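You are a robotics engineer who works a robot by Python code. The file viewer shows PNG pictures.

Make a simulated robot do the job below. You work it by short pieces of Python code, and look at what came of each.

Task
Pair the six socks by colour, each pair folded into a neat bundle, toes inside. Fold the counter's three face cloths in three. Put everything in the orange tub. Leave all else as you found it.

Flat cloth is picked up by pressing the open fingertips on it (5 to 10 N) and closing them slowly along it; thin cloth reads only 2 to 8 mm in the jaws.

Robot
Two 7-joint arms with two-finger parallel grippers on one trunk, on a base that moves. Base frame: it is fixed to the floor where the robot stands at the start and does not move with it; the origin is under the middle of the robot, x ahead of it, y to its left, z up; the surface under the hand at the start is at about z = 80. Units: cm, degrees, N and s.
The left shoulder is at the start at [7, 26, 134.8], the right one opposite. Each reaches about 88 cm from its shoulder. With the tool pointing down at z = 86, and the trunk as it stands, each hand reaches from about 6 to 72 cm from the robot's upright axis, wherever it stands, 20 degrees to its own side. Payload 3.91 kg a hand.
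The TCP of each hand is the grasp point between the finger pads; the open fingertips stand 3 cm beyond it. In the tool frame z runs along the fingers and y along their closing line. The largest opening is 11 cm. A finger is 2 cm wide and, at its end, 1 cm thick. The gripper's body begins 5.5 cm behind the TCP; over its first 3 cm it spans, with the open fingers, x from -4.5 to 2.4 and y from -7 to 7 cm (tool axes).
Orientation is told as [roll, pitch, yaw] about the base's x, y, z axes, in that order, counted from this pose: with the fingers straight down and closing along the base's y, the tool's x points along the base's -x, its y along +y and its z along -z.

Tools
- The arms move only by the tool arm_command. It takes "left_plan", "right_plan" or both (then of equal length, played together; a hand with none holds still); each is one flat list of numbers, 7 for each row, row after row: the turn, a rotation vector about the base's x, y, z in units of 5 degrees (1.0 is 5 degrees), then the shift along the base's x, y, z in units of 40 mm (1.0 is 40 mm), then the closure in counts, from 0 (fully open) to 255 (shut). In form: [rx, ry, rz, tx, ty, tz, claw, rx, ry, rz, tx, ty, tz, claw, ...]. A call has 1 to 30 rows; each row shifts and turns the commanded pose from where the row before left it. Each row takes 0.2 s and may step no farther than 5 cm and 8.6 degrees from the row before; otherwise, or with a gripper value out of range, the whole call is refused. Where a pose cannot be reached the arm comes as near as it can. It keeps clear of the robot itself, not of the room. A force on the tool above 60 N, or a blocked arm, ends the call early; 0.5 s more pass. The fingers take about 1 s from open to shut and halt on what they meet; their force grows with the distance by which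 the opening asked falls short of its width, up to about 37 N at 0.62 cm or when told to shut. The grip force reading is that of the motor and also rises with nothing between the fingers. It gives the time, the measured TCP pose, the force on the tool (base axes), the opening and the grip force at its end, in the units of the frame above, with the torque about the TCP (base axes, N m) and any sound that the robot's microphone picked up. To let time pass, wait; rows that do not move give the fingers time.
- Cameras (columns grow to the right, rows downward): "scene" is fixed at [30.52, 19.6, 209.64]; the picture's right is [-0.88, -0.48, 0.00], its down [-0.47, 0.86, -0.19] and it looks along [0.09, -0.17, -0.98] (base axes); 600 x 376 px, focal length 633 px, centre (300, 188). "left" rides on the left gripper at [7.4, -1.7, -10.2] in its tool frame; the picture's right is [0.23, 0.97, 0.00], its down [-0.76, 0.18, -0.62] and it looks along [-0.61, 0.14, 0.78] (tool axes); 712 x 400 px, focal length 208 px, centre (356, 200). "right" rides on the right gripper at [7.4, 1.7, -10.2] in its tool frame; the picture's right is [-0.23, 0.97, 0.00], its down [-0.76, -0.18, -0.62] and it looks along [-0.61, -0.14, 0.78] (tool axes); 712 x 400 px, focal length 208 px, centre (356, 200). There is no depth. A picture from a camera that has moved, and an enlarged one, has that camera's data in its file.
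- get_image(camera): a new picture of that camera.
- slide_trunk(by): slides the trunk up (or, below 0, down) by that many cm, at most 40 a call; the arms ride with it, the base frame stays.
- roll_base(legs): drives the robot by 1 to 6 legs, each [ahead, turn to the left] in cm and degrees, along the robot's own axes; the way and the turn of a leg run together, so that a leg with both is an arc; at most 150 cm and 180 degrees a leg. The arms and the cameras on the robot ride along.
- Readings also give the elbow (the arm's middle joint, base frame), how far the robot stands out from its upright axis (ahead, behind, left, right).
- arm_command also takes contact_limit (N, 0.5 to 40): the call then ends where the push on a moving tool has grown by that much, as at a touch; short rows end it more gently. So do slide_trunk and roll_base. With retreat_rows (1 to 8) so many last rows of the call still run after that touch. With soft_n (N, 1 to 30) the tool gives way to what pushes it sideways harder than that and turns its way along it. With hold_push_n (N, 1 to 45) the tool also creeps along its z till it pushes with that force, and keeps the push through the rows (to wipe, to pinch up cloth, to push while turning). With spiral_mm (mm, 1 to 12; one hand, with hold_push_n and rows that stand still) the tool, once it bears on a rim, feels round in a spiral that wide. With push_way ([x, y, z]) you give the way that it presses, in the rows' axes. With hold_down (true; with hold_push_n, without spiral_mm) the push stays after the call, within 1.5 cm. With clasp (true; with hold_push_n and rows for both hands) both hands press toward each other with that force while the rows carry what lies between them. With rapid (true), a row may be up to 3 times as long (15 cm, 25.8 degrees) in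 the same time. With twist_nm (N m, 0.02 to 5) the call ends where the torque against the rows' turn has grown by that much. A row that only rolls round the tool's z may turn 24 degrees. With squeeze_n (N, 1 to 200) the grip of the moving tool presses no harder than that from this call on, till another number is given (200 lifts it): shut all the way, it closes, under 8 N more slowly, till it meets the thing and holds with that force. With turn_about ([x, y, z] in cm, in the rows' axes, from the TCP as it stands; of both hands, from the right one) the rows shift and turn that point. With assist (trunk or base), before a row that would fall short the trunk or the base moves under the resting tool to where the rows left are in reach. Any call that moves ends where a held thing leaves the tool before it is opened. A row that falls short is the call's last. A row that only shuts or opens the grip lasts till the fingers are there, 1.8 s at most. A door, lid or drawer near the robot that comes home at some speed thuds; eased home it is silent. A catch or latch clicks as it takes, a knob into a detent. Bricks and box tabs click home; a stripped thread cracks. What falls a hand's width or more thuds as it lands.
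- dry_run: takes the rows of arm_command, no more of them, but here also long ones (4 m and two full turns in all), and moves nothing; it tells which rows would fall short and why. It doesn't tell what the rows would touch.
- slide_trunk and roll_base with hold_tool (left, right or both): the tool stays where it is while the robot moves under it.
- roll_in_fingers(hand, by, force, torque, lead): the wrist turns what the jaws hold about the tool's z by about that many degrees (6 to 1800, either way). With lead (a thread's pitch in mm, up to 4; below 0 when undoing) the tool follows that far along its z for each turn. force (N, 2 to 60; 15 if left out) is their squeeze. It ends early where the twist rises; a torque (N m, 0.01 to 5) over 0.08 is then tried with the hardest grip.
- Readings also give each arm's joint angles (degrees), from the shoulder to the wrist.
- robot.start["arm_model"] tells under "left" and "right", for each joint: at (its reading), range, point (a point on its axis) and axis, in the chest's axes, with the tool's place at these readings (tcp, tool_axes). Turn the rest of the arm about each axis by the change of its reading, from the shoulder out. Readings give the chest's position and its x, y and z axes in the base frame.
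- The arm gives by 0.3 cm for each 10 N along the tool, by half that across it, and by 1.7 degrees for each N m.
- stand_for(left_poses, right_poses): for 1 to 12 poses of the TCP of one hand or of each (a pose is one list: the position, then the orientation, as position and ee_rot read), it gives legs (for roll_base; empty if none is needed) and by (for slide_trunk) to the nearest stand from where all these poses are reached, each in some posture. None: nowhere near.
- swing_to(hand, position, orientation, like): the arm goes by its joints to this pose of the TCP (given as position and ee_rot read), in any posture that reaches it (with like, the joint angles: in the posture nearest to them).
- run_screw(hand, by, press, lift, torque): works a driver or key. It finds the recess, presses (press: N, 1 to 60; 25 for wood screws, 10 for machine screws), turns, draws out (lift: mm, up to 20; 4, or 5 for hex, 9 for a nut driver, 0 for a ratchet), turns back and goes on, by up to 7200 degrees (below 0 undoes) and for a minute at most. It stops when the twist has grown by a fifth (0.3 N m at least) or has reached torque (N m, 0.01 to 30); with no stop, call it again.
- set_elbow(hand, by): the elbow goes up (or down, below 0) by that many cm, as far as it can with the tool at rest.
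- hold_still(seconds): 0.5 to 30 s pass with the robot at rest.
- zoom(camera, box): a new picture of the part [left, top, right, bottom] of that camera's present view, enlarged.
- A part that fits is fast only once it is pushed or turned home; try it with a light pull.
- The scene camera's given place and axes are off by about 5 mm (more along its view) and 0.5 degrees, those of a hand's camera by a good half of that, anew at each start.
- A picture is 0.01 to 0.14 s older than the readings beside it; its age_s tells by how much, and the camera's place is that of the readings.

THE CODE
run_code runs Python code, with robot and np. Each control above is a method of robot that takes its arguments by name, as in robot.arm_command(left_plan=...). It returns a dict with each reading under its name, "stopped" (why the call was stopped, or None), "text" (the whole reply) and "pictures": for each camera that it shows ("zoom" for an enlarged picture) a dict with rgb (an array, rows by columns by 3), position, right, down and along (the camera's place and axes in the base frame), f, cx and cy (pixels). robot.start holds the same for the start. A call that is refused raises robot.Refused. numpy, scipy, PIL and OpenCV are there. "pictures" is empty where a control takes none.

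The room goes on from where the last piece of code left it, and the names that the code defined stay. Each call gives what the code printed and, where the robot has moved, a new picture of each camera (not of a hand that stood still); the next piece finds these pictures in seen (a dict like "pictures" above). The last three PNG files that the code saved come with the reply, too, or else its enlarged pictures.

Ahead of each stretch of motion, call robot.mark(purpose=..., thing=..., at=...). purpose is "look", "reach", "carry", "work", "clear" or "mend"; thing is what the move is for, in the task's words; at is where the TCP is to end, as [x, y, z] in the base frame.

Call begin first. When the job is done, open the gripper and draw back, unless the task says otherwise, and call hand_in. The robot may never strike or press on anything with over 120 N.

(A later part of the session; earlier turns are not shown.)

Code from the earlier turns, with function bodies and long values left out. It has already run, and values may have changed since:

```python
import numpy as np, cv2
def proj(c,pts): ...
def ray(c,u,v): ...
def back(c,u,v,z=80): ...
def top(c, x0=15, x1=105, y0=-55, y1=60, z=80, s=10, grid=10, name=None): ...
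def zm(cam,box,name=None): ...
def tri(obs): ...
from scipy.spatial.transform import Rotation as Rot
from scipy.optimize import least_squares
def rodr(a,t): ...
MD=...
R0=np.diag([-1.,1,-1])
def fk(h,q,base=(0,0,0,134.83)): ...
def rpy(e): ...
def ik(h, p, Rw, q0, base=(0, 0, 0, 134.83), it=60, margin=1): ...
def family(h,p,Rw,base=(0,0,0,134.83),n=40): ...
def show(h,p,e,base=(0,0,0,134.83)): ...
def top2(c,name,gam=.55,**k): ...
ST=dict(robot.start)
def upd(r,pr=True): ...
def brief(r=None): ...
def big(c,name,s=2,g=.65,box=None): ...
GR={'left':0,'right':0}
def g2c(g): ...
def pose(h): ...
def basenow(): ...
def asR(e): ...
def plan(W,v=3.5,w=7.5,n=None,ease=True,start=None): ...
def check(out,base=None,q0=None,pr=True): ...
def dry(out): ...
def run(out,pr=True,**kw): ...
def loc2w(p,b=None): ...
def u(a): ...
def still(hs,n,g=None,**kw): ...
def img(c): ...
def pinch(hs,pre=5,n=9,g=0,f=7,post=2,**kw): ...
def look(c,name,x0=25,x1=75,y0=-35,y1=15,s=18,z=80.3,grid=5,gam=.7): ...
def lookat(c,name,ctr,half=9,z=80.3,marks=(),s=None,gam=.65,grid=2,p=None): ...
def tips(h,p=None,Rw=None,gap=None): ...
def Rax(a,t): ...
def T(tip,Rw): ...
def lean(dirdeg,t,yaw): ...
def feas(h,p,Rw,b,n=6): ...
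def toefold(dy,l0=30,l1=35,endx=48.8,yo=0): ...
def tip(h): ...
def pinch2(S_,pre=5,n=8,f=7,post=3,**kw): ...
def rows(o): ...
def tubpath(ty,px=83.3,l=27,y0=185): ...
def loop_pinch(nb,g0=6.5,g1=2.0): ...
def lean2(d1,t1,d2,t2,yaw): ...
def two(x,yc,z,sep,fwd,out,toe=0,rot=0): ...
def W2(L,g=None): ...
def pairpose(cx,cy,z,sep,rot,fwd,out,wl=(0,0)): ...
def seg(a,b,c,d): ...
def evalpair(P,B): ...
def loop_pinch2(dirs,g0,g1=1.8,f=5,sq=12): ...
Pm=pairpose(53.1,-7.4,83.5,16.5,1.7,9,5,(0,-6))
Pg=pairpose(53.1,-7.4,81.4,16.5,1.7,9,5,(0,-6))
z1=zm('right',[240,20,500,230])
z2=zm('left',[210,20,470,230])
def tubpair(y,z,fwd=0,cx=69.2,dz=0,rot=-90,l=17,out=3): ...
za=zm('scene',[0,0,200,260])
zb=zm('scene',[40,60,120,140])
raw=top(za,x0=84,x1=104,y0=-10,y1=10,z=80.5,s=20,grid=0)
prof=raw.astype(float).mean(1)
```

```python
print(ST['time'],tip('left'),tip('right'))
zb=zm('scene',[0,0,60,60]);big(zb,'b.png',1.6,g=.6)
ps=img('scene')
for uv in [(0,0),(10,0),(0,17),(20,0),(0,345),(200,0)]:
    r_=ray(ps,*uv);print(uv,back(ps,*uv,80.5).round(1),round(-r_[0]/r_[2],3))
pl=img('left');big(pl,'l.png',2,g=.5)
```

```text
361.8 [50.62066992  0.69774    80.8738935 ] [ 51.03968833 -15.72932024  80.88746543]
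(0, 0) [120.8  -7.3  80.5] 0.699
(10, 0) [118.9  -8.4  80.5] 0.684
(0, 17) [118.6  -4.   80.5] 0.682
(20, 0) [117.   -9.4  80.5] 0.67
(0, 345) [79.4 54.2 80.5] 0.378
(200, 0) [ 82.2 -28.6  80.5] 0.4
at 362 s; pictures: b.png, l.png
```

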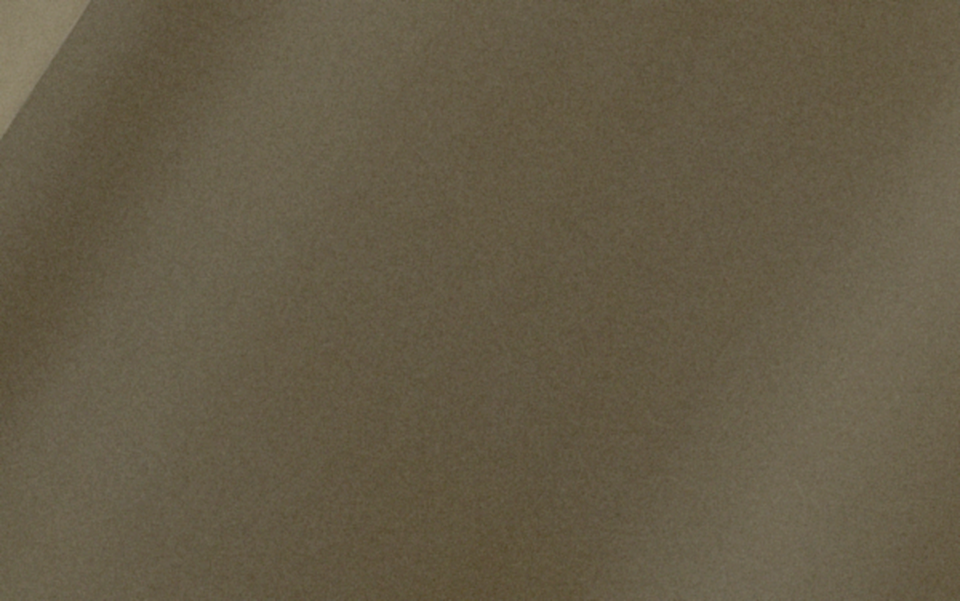

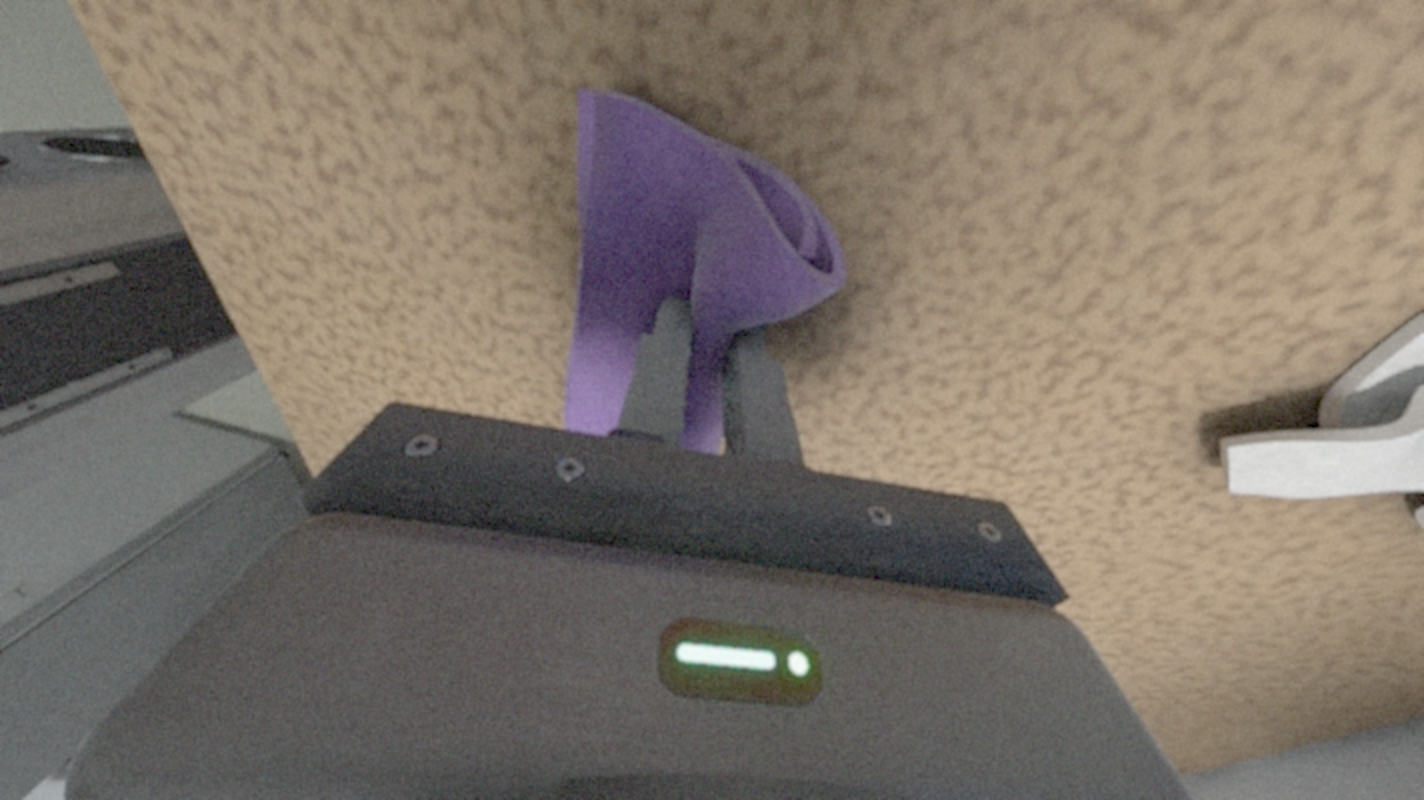

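```python
def ik3(h,p,Rw,B,j3=-115,q0=None):
    m=MD[h];Rt=Rw@R0
    q0=np.array(ST[h+'_joint angles'] if q0 is None else q0,float)
    def res(q):
        t,Rr_,pts,axs=fk(h,q,B)
        return np.r_[np.array(p)-t,20*Rot.from_matrix(Rt@Rr_.T).as_rotvec(),0.01*(q[2]-j3)]
    lo,hi=m['rng'][:,0]+3,m['rng'][:,1]-3
    s_=least_squares(res,np.clip(q0,lo+.01,hi-.01),bounds=(lo,hi),max_nfev=60)
    return s_.x,np.linalg.norm(s_.fun[:6]),fk(h,s_.x,B)[2]
def crit(p): return round(float(p[0]+.486*(p[2]-80)),1)
def ev(P,B,j3=-115,tag=''):
    o_=[ik3(h,p,Rw,B,j3) for h,(p,Rw) in zip(('left','right'),P)]
    ch=[[x[2][3],x[2][4],x[2][5],np.array(pp_[0])] for x,pp_ in zip(o_,P)]
    dm=min(seg(ch[0][i],ch[0][i+1],ch[1][j],ch[1][j+1]) for i in range(3) for j in range(3))
    print(tag,'err',round(o_[0][1],1),round(o_[1][1],1),'gap',round(dm,1),'Lq',o_[0][0].round(0),'Lelb',o_[0][2][3].round(0),crit(o_[0][2][3]),'LJ5',o_[0][2][4].round(0),crit(o_[0][2][4]),'Rq2',o_[1][0][1].round(0),'Rq7',o_[1][0][6].round(0))
def moveP(P,B0,B1):
    Rz_=rodr([0,0,1],np.radians(B1[2]-B0[2]))
    return [(Rz_@(np.array(p)-[B0[0],B0[1],0])+[B1[0],B1[1],B1[3]-B0[3]],Rz_@Rw) for p,Rw in P]
def arc(B,d,a):
    th=np.radians(B[2]);a_=np.radians(a);c=d if abs(a)<1e-6 else 2*d/a_*np.sin(a_/2)
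    return (B[0]+c*np.cos(th+a_/2),B[1]+c*np.sin(th+a_/2),B[2]+a,B[3])
B0=basenow()
for d,a in [(8,-33),(10,-35),(10,-31)]:
    B1=arc(B0,d,a);print('base',np.round(B1,1))
    Pin=tubpair(-49,94.5,0,cx=62,l=20)
    ev(moveP(Pin,B1,B0),B0,tag='pre ');print('    pre tips',[ (p+(Rw@R0)[:,2]*3).round(1) for p,Rw in moveP(Pin,B1,B0)])
    ev(Pin,B1,tag='in  ')
    ev(tubpair(-48,90,0,l=20),B1,tag='over')
    ev(tubpair(-52.3,82.3,0,l=18),B1,tag='down')
```

```text
base [ 16.1 -22.5 -32.5 126.5]
pre  err 0.0 0.0 gap 16.1 Lq [  99.   -1. -115.   79.  -74.   -2.   23.] Lelb [ 53.   2. 131.] 77.7 LJ5 [ 61. -18. 123.] 82.2 Rq2 7.0 Rq7 168.0
    pre tips [array([ 68.3, -13.1,  94.5]), array([ 54.6, -22. ,  94.5])]
in   err 0.0 0.0 gap 16.1 Lq [  99.   -1. -115.   79.  -74.   -2.   23.] Lelb [ 66. -28. 131.] 90.5 LJ5 [ 62. -49. 123.] 82.7 Rq2 7.0 Rq7 168.0
over err 0.0 0.0 gap 16.1 Lq [  92.    2. -115.   64.  -70.   -5.    7.] Lelb [ 67. -26. 126.] 89.6 LJ5 [ 69. -48. 119.] 88.1 Rq2 2.0 Rq7 154.0
down err 0.0 0.0 gap 16.2 Lq [  79.  -11. -115.   29.  -66.   -1.  -11.] Lelb [ 60. -32. 118.] 79.1 LJ5 [ 70. -52. 111.] 84.9 Rq2 7.0 Rq7 138.0
base [ 17.9 -23.2 -34.5 126.5]
pre  err 0.0 0.0 gap 16.1 Lq [ 100.    1. -115.   87.  -74.   -4.   30.] Lelb [ 53.   4. 132.] 78.0 LJ5 [ 59. -16. 123.] 80.4 Rq2 7.0 Rq7 169.0
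    pre tips [array([ 66.2, -11.5,  94.5]), array([ 52.7, -20.9,  94.5])]
in   err 0.0 0.0 gap 16.1 Lq [ 100.    1. -115.   87.  -74.   -4.   30.] Lelb [ 68. -28. 132.] 93.5 LJ5 [ 62. -49. 123.] 82.9 Rq2 7.0 Rq7 169.0
over err 0.0 0.0 gap 16.1 Lq [  93.    6. -115.   74.  -71.   -7.   14.] Lelb [ 70. -26. 127.] 93.1 LJ5 [ 70. -48. 119.] 88.4 Rq2 -0.0 Rq7 156.0
down err 0.0 0.0 gap 16.2 Lq [  82.   -4. -115.   48.  -66.   -5.    0.] Lelb [ 66. -31. 120.] 85.3 LJ5 [ 70. -52. 111.] 85.6 Rq2 6.0 Rq7 140.0
base [ 18.1 -22.9 -30.5 126.5]
pre  err 0.0 0.7 gap 15.5 Lq [ 100.   -4. -115.   81.  -73.   -2.   25.] Lelb [ 53.   0. 131.] 77.5 LJ5 [ 59. -20. 123.] 80.4 Rq2 14.0 Rq7 169.0
    pre tips [array([ 66.7, -15.8,  94.5]), array([ 52.6, -24.3,  94.5])]
in   err 0.0 0.7 gap 15.5 Lq [ 100.   -4. -115.   81.  -73.   -2.   25.] Lelb [ 66. -28. 131.] 91.4 LJ5 [ 62. -49. 123.] 82.6 Rq2 14.0 Rq7 169.0
over err 0.0 0.0 gap 16.1 Lq [  92.   -1. -115.   66.  -70.   -5.    9.] Lelb [ 68. -26. 127.] 90.8 LJ5 [ 69. -48. 119.] 88.1 Rq2 5.0 Rq7 159.0
down err 0.0 0.0 gap 16.2 Lq [  80.  -13. -115.   34.  -66.   -2.   -8.] Lelb [ 62. -32. 119.] 81.0 LJ5 [ 70. -52. 111.] 85.2 Rq2 11.0 Rq7 142.0
at 362 s; pictures: none, as the robot has not moved
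```

```python
for d,a in [(3,-33),(5,-33),(5,-36),(6.5,-32)]:
    B1=arc(B0,d,a);print('base',np.round(B1,1))
    Pin=tubpair(-48,94.3,0,cx=60,l=22)
    ev(moveP(Pin,B1,B0),B0,tag='pre ');print('    pre tips',[ (p+(Rw@R0)[:,2]*3).round(1) for p,Rw in moveP(Pin,B1,B0)])
    ev(Pin,B1,tag='in  ')
    ev(tubpair(-48,90,0,l=23),B1,tag='over')
    ev(tubpair(-52.3,82.3,0,l=22),B1,tag='down')
    ev(tubpair(-52.3,82.3,-5,l=22),B1,tag='dn-5')
```

```text
base [ 11.4 -21.1 -32.5 126.5]
pre  err 0.0 0.0 gap 15.9 Lq [  98.   -1. -115.   74.  -74.   -4.   18.] Lelb [ 53.   3. 130.] 77.4 LJ5 [ 63. -17. 123.] 83.9 Rq2 7.0 Rq7 163.0
    pre tips [array([ 70.8, -11.9,  94.3]), array([ 57. , -20.8,  94.3])]
in   err 0.0 0.0 gap 15.9 Lq [  98.   -1. -115.   74.  -74.   -4.   18.] Lelb [ 61. -26. 130.] 85.5 LJ5 [ 59. -48. 123.] 79.7 Rq2 7.0 Rq7 163.0
over err 0.0 0.0 gap 15.8 Lq [  89.   -2. -115.   48.  -69.   -4.   -5.] Lelb [ 61. -27. 125.] 82.6 LJ5 [ 68. -48. 118.] 86.3 Rq2 1.0 Rq7 146.0
down err 0.1 0.0 gap 15.8 Lq [ 71. -13. -52.   5. -44. -51. -72.] Lelb [ 55. -31. 116.] 72.4 LJ5 [ 70. -46. 108.] 84.1 Rq2 6.0 Rq7 131.0
dn-5 err 0.0 0.0 gap 14.5 Lq [  76.  -15. -120.   13.  -58.    6.  -19.] Lelb [ 53. -32. 116.] 71.1 LJ5 [ 67. -50. 110.] 81.7 Rq2 3.0 Rq7 134.0
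base [ 13.3 -21.7 -32.5 126.5]
pre  err 0.0 0.0 gap 15.9 Lq [  98.   -1. -115.   79.  -74.   -4.   23.] Lelb [ 53.   3. 131.] 77.5 LJ5 [ 61. -18. 123.] 82.1 Rq2 6.0 Rq7 167.0
    pre tips [array([ 69. , -12.5,  94.3]), array([ 55.2, -21.4,  94.3])]
in   err 0.0 0.0 gap 15.9 Lq [  98.   -1. -115.   79.  -74.   -4.   23.] Lelb [ 63. -27. 131.] 87.6 LJ5 [ 59. -48. 123.] 79.8 Rq2 6.0 Rq7 167.0
over err 0.0 0.0 gap 15.8 Lq [  90.   -0. -115.   56.  -69.   -6.    1.] Lelb [ 63. -26. 125.] 85.6 LJ5 [ 68. -48. 118.] 86.6 Rq2 2.0 Rq7 149.0
down err 0.2 0.0 gap 15.8 Lq [ 73. -16. -78.   5. -60. -31. -47.] Lelb [ 55. -33. 117.] 73.0 LJ5 [ 71. -49. 110.] 85.2 Rq2 7.0 Rq7 134.0
dn-5 err 0.0 0.0 gap 15.9 Lq [  79.   -7. -115.   35.  -59.   -5.  -10.] Lelb [ 60. -29. 118.] 78.3 LJ5 [ 68. -50. 111.] 83.2 Rq2 4.0 Rq7 137.0
base [ 13.2 -21.8 -35.5 126.5]
pre  err 0.0 0.0 gap 15.9 Lq [  99.    3. -115.   84.  -75.   -6.   26.] Lelb [ 53.   5. 131.] 77.8 LJ5 [ 61. -15. 123.] 82.0 Rq2 3.0 Rq7 164.0
    pre tips [array([68.4, -9.2, 94.3]), array([ 55.1, -18.8,  94.3])]
in   err 0.0 0.0 gap 15.9 Lq [  99.    3. -115.   84.  -75.   -6.   26.] Lelb [ 64. -27. 131.] 89.1 LJ5 [ 59. -48. 123.] 79.9 Rq2 3.0 Rq7 164.0
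over err 0.0 0.0 gap 15.8 Lq [  91.    5. -115.   62.  -70.   -8.    5.] Lelb [ 65. -26. 126.] 87.6 LJ5 [ 68. -48. 118.] 86.8 Rq2 -1.0 Rq7 147.0
down err 0.0 0.0 gap 15.9 Lq [  79.   -8. -115.   29.  -64.   -4.  -12.] Lelb [ 59. -32. 118.] 77.3 LJ5 [ 68. -52. 111.] 83.2 Rq2 3.0 Rq7 132.0
dn-5 err 0.0 0.0 gap 15.9 Lq [  81.   -1. -115.   45.  -59.   -8.   -4.] Lelb [ 62. -29. 119.] 81.4 LJ5 [ 69. -50. 111.] 83.6 Rq2 0.0 Rq7 135.0
base [ 14.7 -22.  -31.5 126.5]
pre  err 0.0 0.1 gap 15.8 Lq [  99.   -3. -115.   81.  -74.   -4.   25.] Lelb [ 53.   2. 131.] 77.5 LJ5 [ 60. -19. 123.] 80.7 Rq2 11.0 Rq7 169.0
    pre tips [array([ 67.7, -14. ,  94.3]), array([ 53.7, -22.7,  94.3])]
in   err 0.0 0.1 gap 15.8 Lq [  99.   -3. -115.   81.  -74.   -4.   25.] Lelb [ 64. -27. 131.] 88.6 LJ5 [ 59. -48. 123.] 79.8 Rq2 11.0 Rq7 169.0
over err 0.0 0.0 gap 15.8 Lq [  91.   -1. -115.   59.  -70.   -7.    4.] Lelb [ 65. -26. 126.] 86.9 LJ5 [ 68. -48. 118.] 86.7 Rq2 4.0 Rq7 152.0
down err 0.0 0.0 gap 15.4 Lq [  76.  -19. -115.   12.  -65.   -1.  -21.] Lelb [ 55. -34. 117.] 72.7 LJ5 [ 68. -52. 110.] 82.7 Rq2 9.0 Rq7 136.0
dn-5 err 0.0 0.0 gap 15.9 Lq [  80.   -7. -115.   40.  -60.   -7.   -7.] Lelb [ 61. -29. 119.] 80.1 LJ5 [ 69. -50. 111.] 83.5 Rq2 6.0 Rq7 140.0
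at 362 s; pictures: none, as the robot has not moved
```

```python
B0=basenow();B1=arc(B0,5,-34)
def tubpair(y,z,fwd=0,cx=69.2,dz=0,rot=-90,l=21,out=2,sep=16.45):
    P=pairpose(cx,y,z,np.sqrt(sep**2-dz**2),rot,fwd,out,(-l,0))
    P[0]=(P[0][0]+[0,0,dz/2],P[0][1]);P[1]=(P[1][0]-[0,0,dz/2],P[1][1]);return P
Pin=tubpair(-48,94.5,0,cx=59.5,dz=0.5)
Ppre=moveP(Pin,B1,B0)
P1=pairpose(50.0,-7.6,86,16.45,0,6,4,(0,-8))
P2=pairpose(54.5,-11,92.5,16.45,-22,2,3,(-6,-11))
robot.mark(purpose='carry',thing='folded purple face cloth',at=[60,-52,85])
o=plan(W2([P1,P2,Ppre]),v=2.6,w=7)
check(o);dry(o)
def seps(o):
    a=o['left'][0]+np.array([(m@R0)[:,2] for m in o['left'][1].as_matrix()])*3
    b=o['right'][0]+np.array([(m@R0)[:,2] for m in o['right'][1].as_matrix()])*3
    return np.linalg.norm(a-b,axis=1).round(1)
print(seps(o))
```

```text
left rows 13 maxerr 0.0 elbow max [ 53.  21. 132.] min [ 50.   3. 120.] wrist max [ 61.   1. 123.] end q [ 100.   -0. -117.   82.  -73.   -3.   26.]
right rows 13 maxerr 0.02 elbow max [ 54. -43. 125.] min [ 52. -50. 117.] wrist max [ 56. -21. 122.] end q [ 88.   9. -97. 118. -78. -28. 163.]
dry: every row is in reach
[16.4 16.5 16.5 16.4 16.4 16.3 16.4 16.4 16.4 16.3 16.3 16.3 16.4 16.4]
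at 362 s; pictures: scene
```

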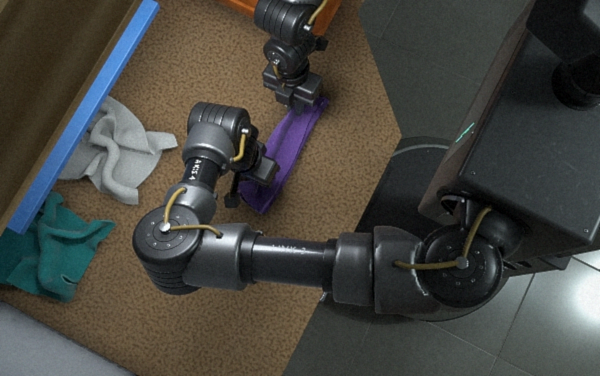

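```python
r=run(o)
zs=zm('scene',[150,0,370,170]);big(zs,'s2.png',1.6)
z1=zm('right',[200,20,520,260]);big(z1,'z1.png',1.3,g=.6)
z2=zm('left',[200,20,520,260]);big(z2,'z2.png',1.3,g=.6)
```

```text
t 365.1 stopped: None base [8.59, -20.36, 0.5] chest [8.55, -20.29, 126.65]
  left [67.47, -12.16, 97.42] [-0.3, 19.1, -145.8] F [-1.2, -0.1, -0.6] gap 1.11 11.7 elb [52.5, 2.0, 133.6] q [103.2, -2.1, -123.0, 83.7, -67.8, 0.1, 29.2]
  right [53.76, -21.46, 96.81] [0.1, -22.9, 34.3] F [0.4, 1.2, -0.3] gap 0.87 11.0 elb [53.6, -48.5, 127.6] q [92.5, 8.2, -104.1, 118.4, -70.3, -26.3, 163.7]
  * left joints allow a turn about the tool's z of : [210.0, -150.0]
  * right joints allow a turn about the tool's z of : [10.0, -340.0]
at 365 s; pictures: scene, right, left, s2.png, z1.png, z2.png
```

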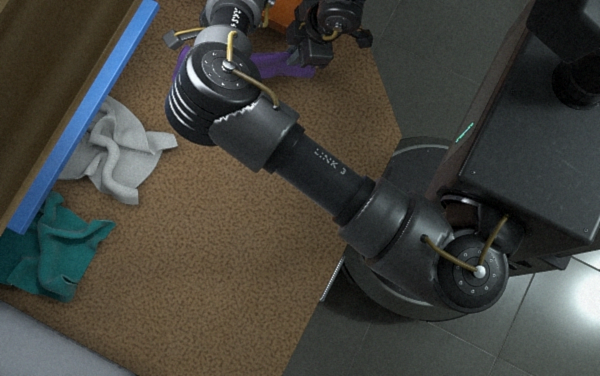

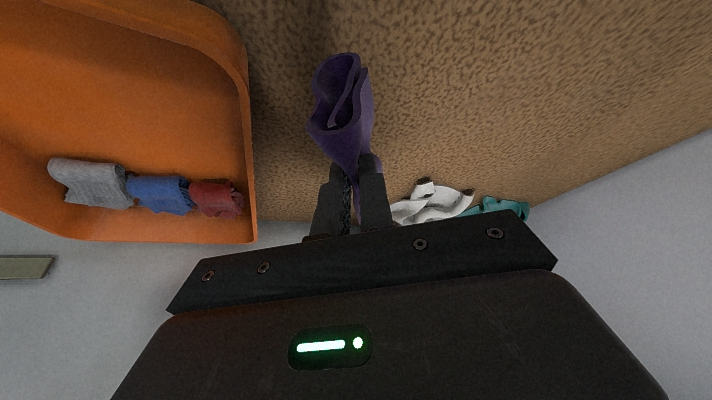

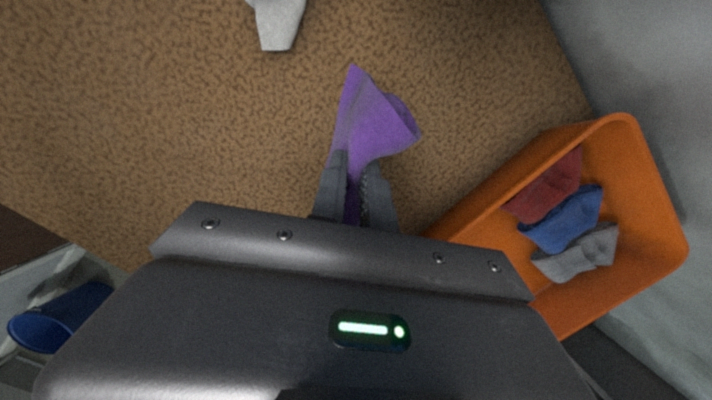

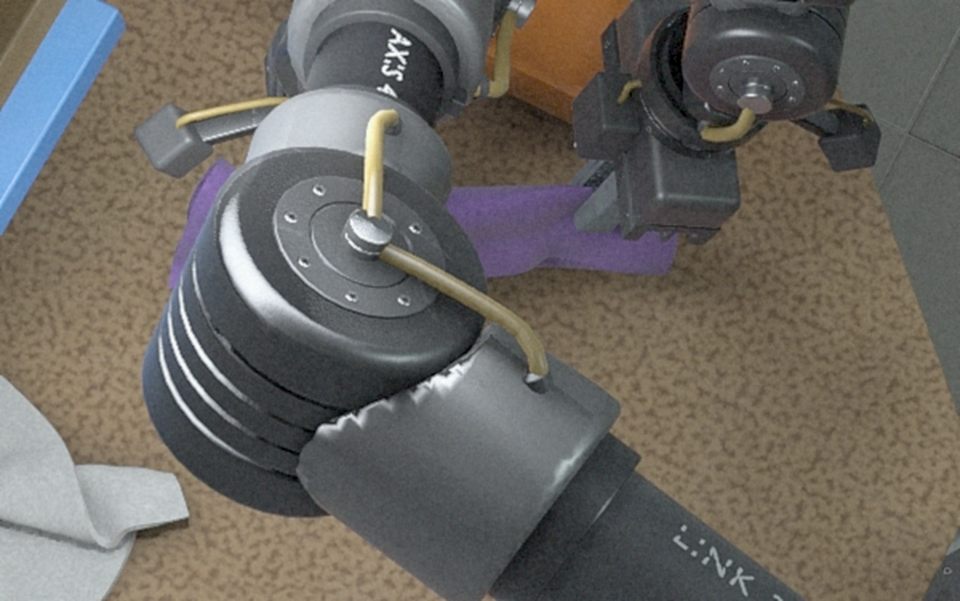

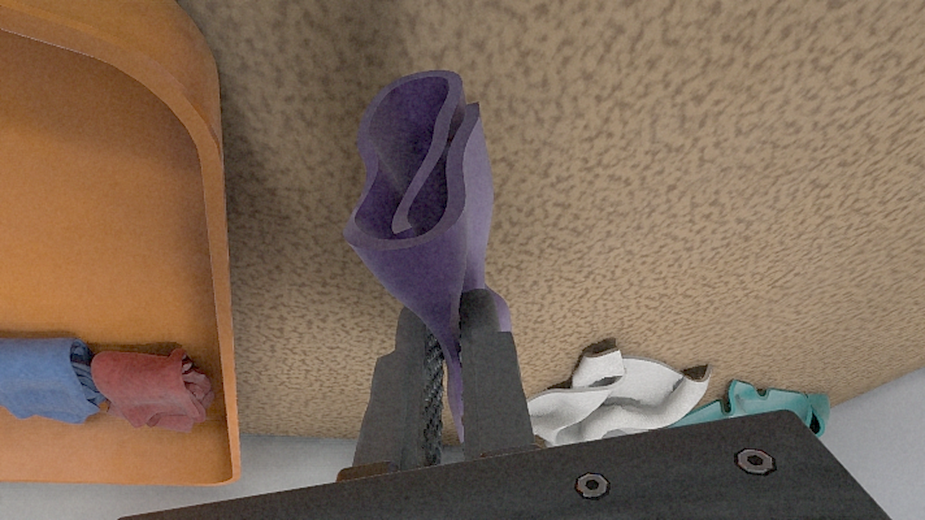

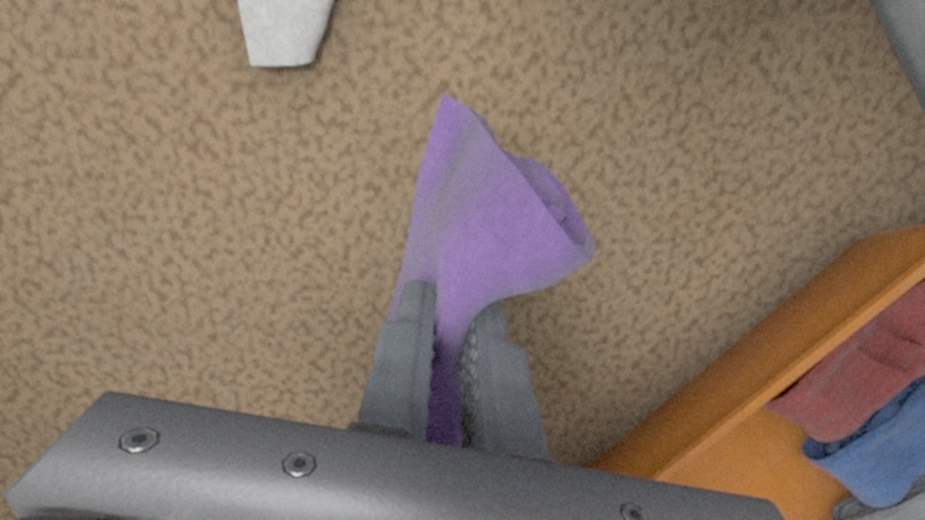

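```python
B0=basenow();Pnow=[pose('left'),pose('right')]
for d,a,dz in [(2,-34,0),(2,-34,-7),(3,-34,-7),(3.5,-34,-9)]:
    B1=arc(B0,d,a);Pin=moveP(Pnow,B0,B1);B1=B1[:3]+(B1[3]+dz,);print('base',np.round(B1,1),[ (p+(Rw@R0)[:,2]*3).round(1) for p,Rw in Pin])
    ev(Pin,B1,-123,tag='in  ')
    ev(tubpair(-48,93.5,0,dz=1),B1,-123,tag='ovr1')
    ev(tubpair(-48,89,0,dz=2),B1,-123,tag='ovr2')
    ev(tubpair(-52.3,82.6,0,dz=1),B1,-123,tag='down')
```

```text
base [ 10.4 -20.8 -33.5 126.6] [array([ 64.8, -47. ,  94.6]), array([ 48.4, -47.1,  94. ])]
in   err 0.0 0.0 gap 15.3 Lq [ 103.   -2. -123.   83.  -68.    0.   29.] Lelb [ 59. -27. 134.] 85.3 LJ5 [ 55. -47. 123.] 75.8 Rq2 2.0 Rq7 168.0
ovr1 err 0.0 0.0 gap 16.1 Lq [  96.   -1. -123.   51.  -67.    6.   -0.] Lelb [ 60. -27. 129.] 83.9 LJ5 [ 67. -48. 122.] 87.3 Rq2 -4.0 Rq7 151.0
ovr2 err 0.0 0.0 gap 16.3 Lq [  91.   -2. -123.   47.  -64.    4.   -2.] Lelb [ 60. -27. 126.] 82.1 LJ5 [ 67. -48. 118.] 85.7 Rq2 -4.0 Rq7 146.0
down err 0.9 0.0 gap 12.8 Lq [  78.  -17. -144.   16.  -54.   23.   -3.] Lelb [ 52. -33. 117.] 70.2 LJ5 [ 64. -51. 110.] 78.9 Rq2 0.0 Rq7 135.0
base [ 10.4 -20.8 -33.5 119.6] [array([ 64.8, -47. ,  94.6]), array([ 48.4, -47.1,  94. ])]
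in   err 0.0 0.1 gap 15.2 Lq [ 112.   -2. -123.   87.  -68.    8.   30.] Lelb [ 58. -26. 132.] 83.5 LJ5 [ 54. -47. 122.] 74.8 Rq2 8.0 Rq7 169.0
ovr1 err 0.0 0.0 gap 15.8 Lq [ 104.   -1. -123.   54.  -70.   11.    0.] Lelb [ 60. -26. 127.] 82.6 LJ5 [ 66. -48. 122.] 86.5 Rq2 -4.0 Rq7 155.0
ovr2 err 0.0 0.0 gap 16.2 Lq [  99.   -1. -123.   53.  -68.    8.    0.] Lelb [ 60. -26. 124.] 81.6 LJ5 [ 67. -48. 118.] 85.0 Rq2 -4.0 Rq7 152.0
down err 0.0 0.0 gap 12.5 Lq [  85.  -17. -137.   17.  -63.   22.   -9.] Lelb [ 53. -33. 114.] 69.5 LJ5 [ 65. -53. 110.] 79.6 Rq2 1.0 Rq7 142.0
base [ 11.4 -21.1 -33.5 119.6] [array([ 65.8, -47.3,  94.6]), array([ 49.4, -47.4,  94. ])]
in   err 0.0 0.1 gap 15.2 Lq [ 112.   -2. -123.   87.  -68.    8.   30.] Lelb [ 59. -26. 132.] 84.5 LJ5 [ 55. -47. 122.] 75.7 Rq2 8.0 Rq7 169.0
ovr1 err 0.0 0.0 gap 16.0 Lq [ 104.   -0. -123.   59.  -70.   10.    3.] Lelb [ 61. -26. 128.] 84.1 LJ5 [ 66. -48. 122.] 86.7 Rq2 -4.0 Rq7 157.0
ovr2 err 0.0 0.0 gap 16.3 Lq [ 100.   -0. -123.   58.  -68.    7.    3.] Lelb [ 61. -26. 125.] 83.1 LJ5 [ 67. -48. 118.] 85.2 Rq2 -4.0 Rq7 154.0
down err 0.0 0.0 gap 14.4 Lq [  86.  -14. -123.   22.  -68.    9.  -13.] Lelb [ 55. -33. 115.] 72.4 LJ5 [ 67. -53. 111.] 81.6 Rq2 2.0 Rq7 143.0
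base [ 11.9 -21.3 -33.5 117.6] [array([ 66.2, -47.5,  94.6]), array([ 49.9, -47.5,  94. ])]
in   err 0.0 0.1 gap 15.1 Lq [ 115.   -2. -123.   87.  -68.   10.   30.] Lelb [ 59. -26. 132.] 84.2 LJ5 [ 55. -47. 122.] 75.9 Rq2 9.0 Rq7 169.0
ovr1 err 0.0 0.0 gap 15.9 Lq [ 107.    0. -123.   61.  -70.   12.    4.] Lelb [ 61. -26. 127.] 84.2 LJ5 [ 66. -48. 121.] 86.5 Rq2 -3.0 Rq7 159.0
ovr2 err 0.0 0.0 gap 16.3 Lq [ 103.    0. -123.   60.  -69.    8.    5.] Lelb [ 62. -26. 124.] 83.4 LJ5 [ 67. -48. 118.] 85.0 Rq2 -4.0 Rq7 156.0
down err 0.0 0.0 gap 15.1 Lq [  90.  -11. -123.   33.  -68.    9.   -7.] Lelb [ 57. -32. 116.] 75.0 LJ5 [ 67. -52. 111.] 81.6 Rq2 2.0 Rq7 145.0
at 365 s; pictures: none, as the robot has not moved
```

```python
r=upd(robot.slide_trunk(by=-7,hold_tool='both'))
if not r['stopped']:
    r=upd(robot.roll_base(legs=[[3.3,-34]]))
print(tip('left'),tip('right'))
pr_=img('right');big(pr_,'r.png',2)
pl=img('left');big(pl,'l.png',2)
```

```text
t 367.1 stopped: None base [8.59, -20.36, 0.5] chest [8.55, -20.3, 119.79]
  left [67.51, -12.18, 97.54] [-0.3, 19.1, -145.7] F [-1.2, -0.3, -0.5] gap 1.11 11.4 elb [51.4, 2.8, 131.4] q [110.1, -0.7, -118.8, 85.8, -72.3, 5.5, 28.3]
  right [53.76, -21.51, 96.83] [0.1, -22.9, 34.3] F [0.6, 1.4, -0.2] gap 0.87 10.2 elb [52.9, -48.8, 126.5] q [101.0, 8.8, -99.0, 122.0, -73.4, -17.1, 168.4]
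t 369.6 stopped: None base [11.44, -21.23, -34.2] chest [11.58, -21.3, 119.79]
  left [64.85, -47.74, 97.43] [-0.1, 19.4, 179.9] F [-0.9, 0.0, -0.2] gap 1.08 10.4 elb [60.1, -26.2, 131.3] q [110.0, -0.5, -118.8, 86.3, -72.2, 4.9, 28.6]
  right [48.27, -47.74, 96.86] [0.5, -22.8, -0.5] F [0.9, 0.8, 0.0] gap 0.84 10.1 elb [32.2, -69.9, 126.5] q [100.9, 8.9, -98.9, 122.0, -73.4, -16.9, 168.7]
[ 65.8464895  -47.73650321  94.60033634] [ 49.43268669 -47.72396601  94.09451585]
at 370 s; pictures: scene, right, left, r.png, l.png
```

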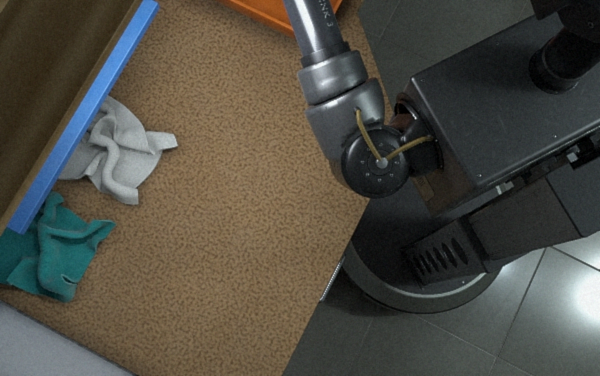

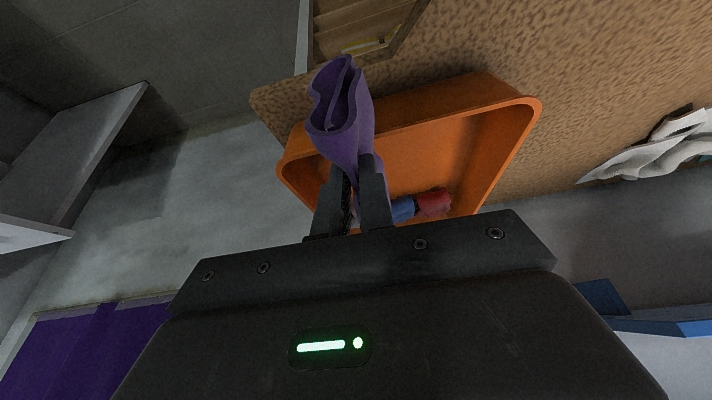

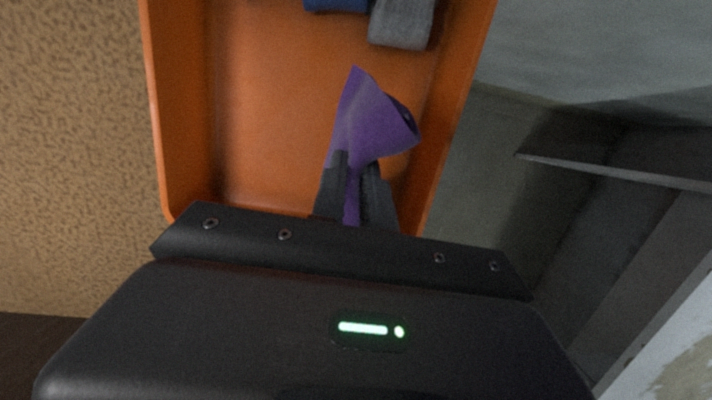

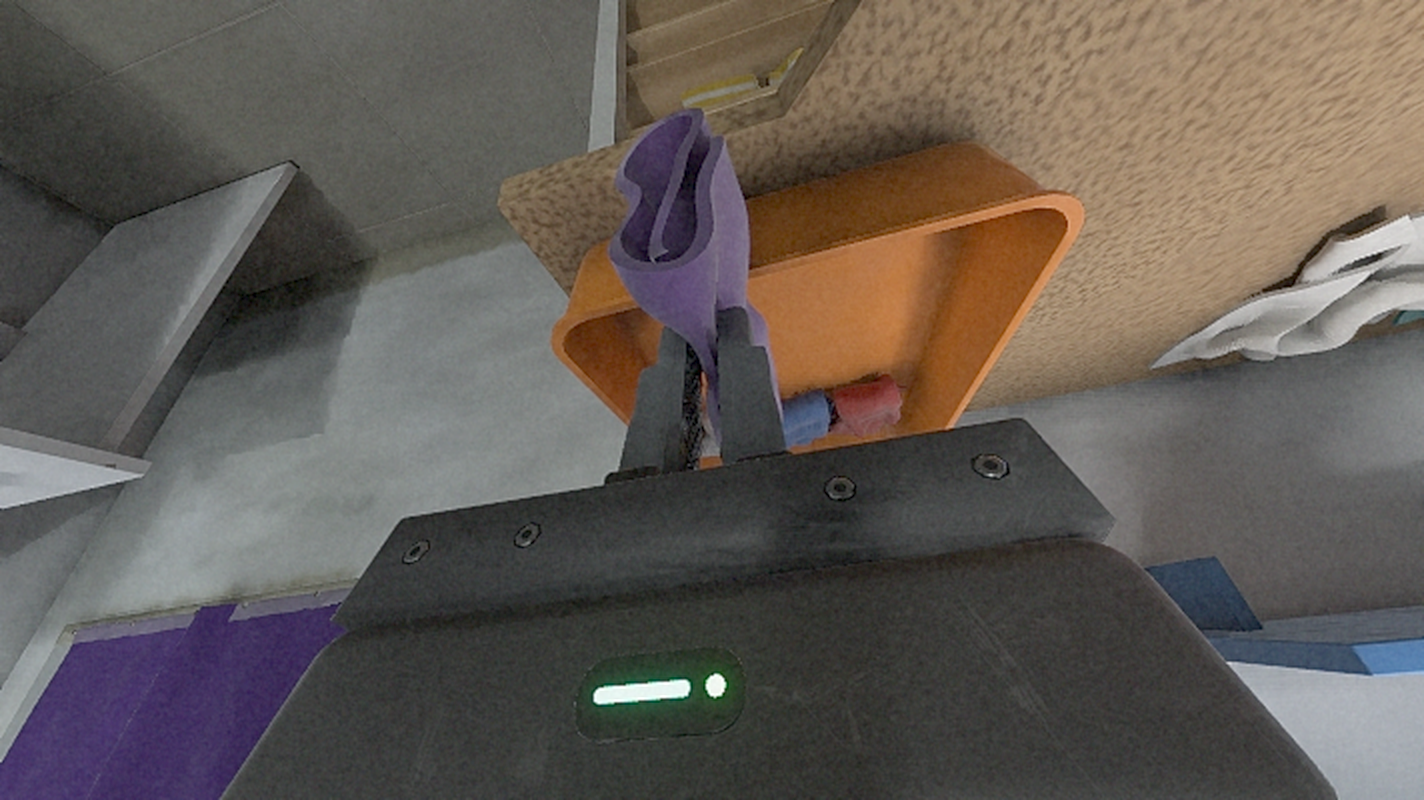

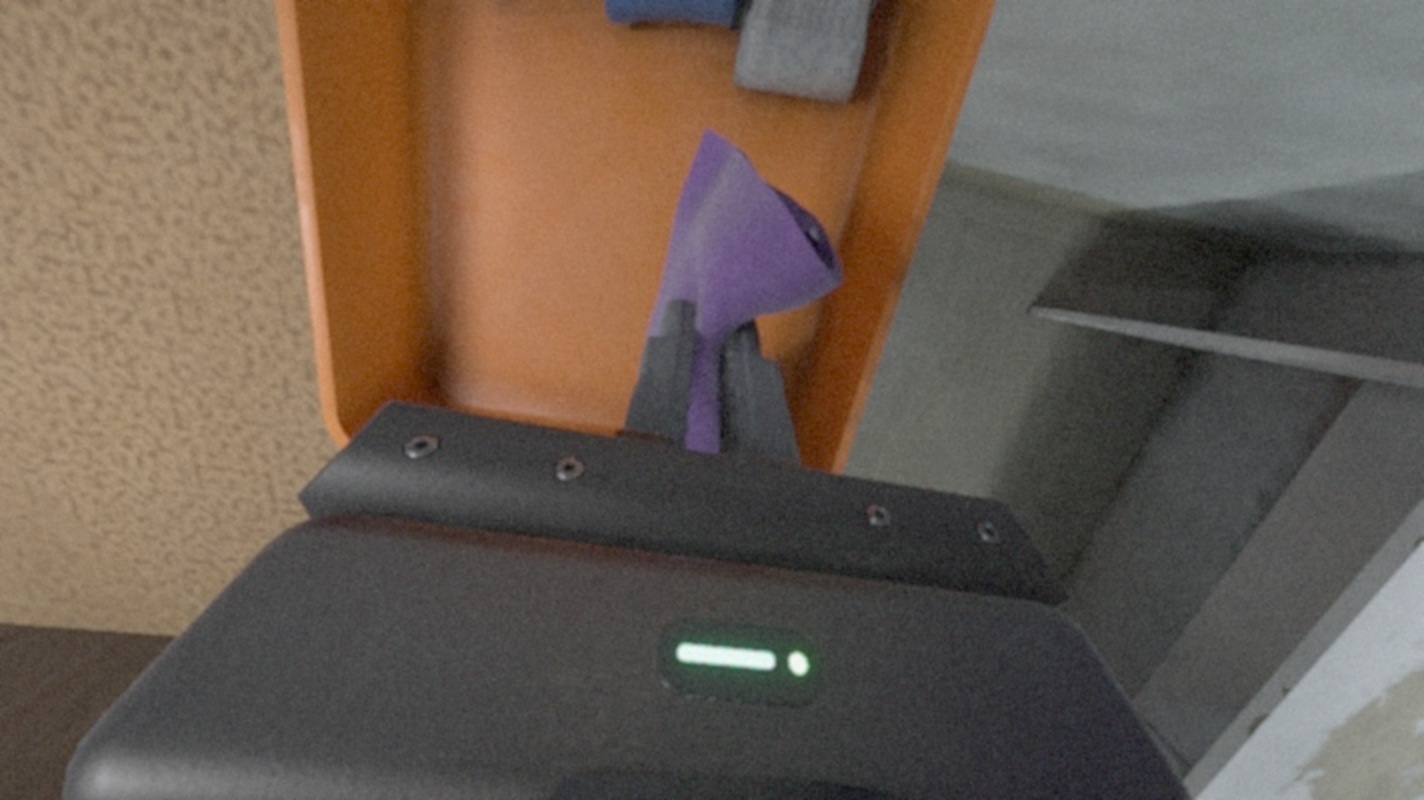

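```python
lookat('left','l2.png',(68,-44),half=17,z=80.5,p=pl,s=26)
lookat('right','r2.png',(62,-44),half=17,z=87.2,p=pr_,s=26)
lookat('left','l3.png',(68,-44),half=17,z=87.2,p=pl,s=26)
```

```text
at 370 s; pictures: l2.png, r2.png, l3.png
```

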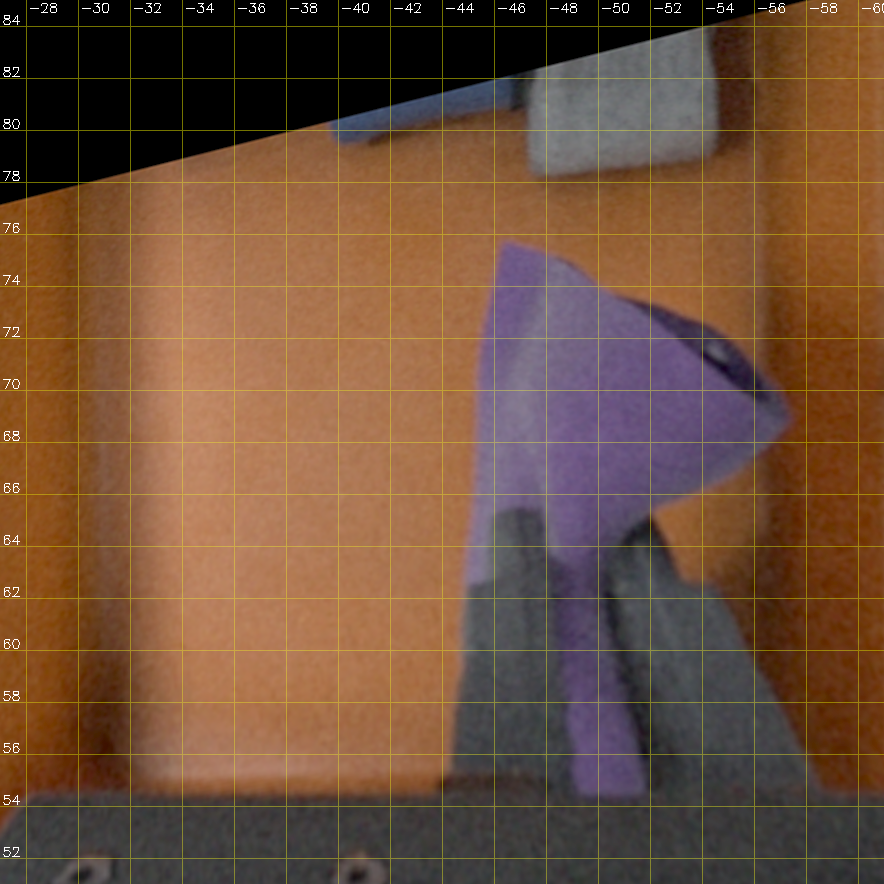

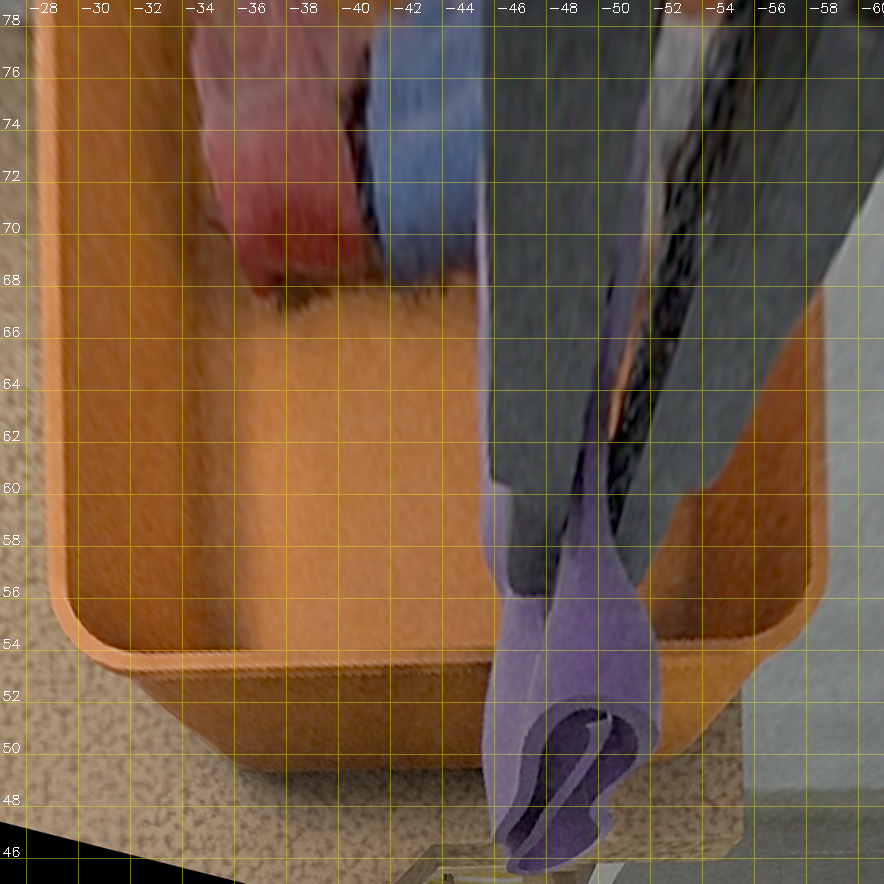

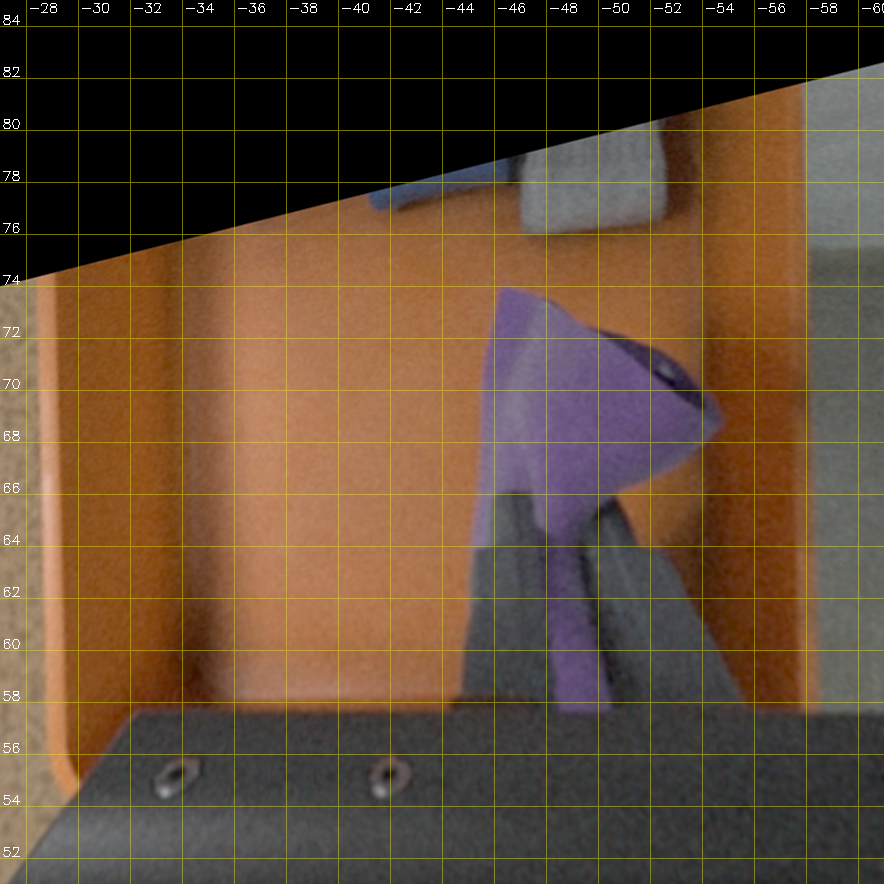

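```python
def laypath(y,cx=69.7,rot=-88.8):
    k=dict(cx=cx,rot=rot)
    return [tubpair(y+4.3,93.8,0,cx=cx-1.2,rot=rot,dz=1),tubpair(y+4.1,88.3,0,dz=2,**k),tubpair(y+2.4,86.0,0,dz=2,**k),tubpair(y+.6,83.9,1,dz=1.5,**k),tubpair(y,82.7,1,dz=1,**k)]
Lp=laypath(-52.1)
o=plan(W2(Lp),v=2.0,w=6)
check(o);dry(o);print(seps(o))
r=run(plan(W2(Lp[:2]),v=2.4))
z1=zm('right',[200,20,520,260]);big(z1,'z1.png',1.3,g=.6)
z2=zm('left',[200,20,520,260]);big(z2,'z2.png',1.3,g=.6)
```

```text
left rows 14 maxerr 0.01 elbow max [ 62. -25. 131.] min [ 57. -32. 118.] wrist max [ 67. -47. 122.] end q [  91.  -11. -137.   35.  -60.   18.    2.]
right rows 14 maxerr 0.02 elbow max [ 36. -66. 126.] min [ 32. -70. 117.] wrist max [ 52. -48. 122.] end q [  87.    5. -107.   85.  -55.  -17.  132.]
dry: every row is in reach
[16.4 16.4 16.4 16.5 16.5 16.5 16.5 16.4 16.4 16.4 16.5 16.4 16.4 16.4
 16.5]
t 371.8 stopped: None base [11.44, -21.23, -34.1] chest [11.62, -21.22, 119.8]
  left [76.9, -47.75, 92.14] [0.5, 19.1, -178.9] F [-0.8, 0.4, 0.0] gap 1.08 10.7 elb [61.8, -26.3, 125.3] q [101.2, 0.4, -127.3, 60.3, -64.0, 8.5, 7.5]
  right [60.39, -48.06, 90.03] [-0.4, -22.9, 1.0] F [0.8, 0.7, 0.2] gap 0.84 10.2 elb [35.8, -65.6, 120.9] q [92.8, 0.4, -105.0, 88.9, -61.5, -15.5, 142.1]
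  * left joints allow a turn about the tool's z of : [190.0, -180.0]
  * right joints allow a turn about the tool's z of : [40.0, -330.0]
at 372 s; pictures: scene, right, left, z1.png, z2.png
```

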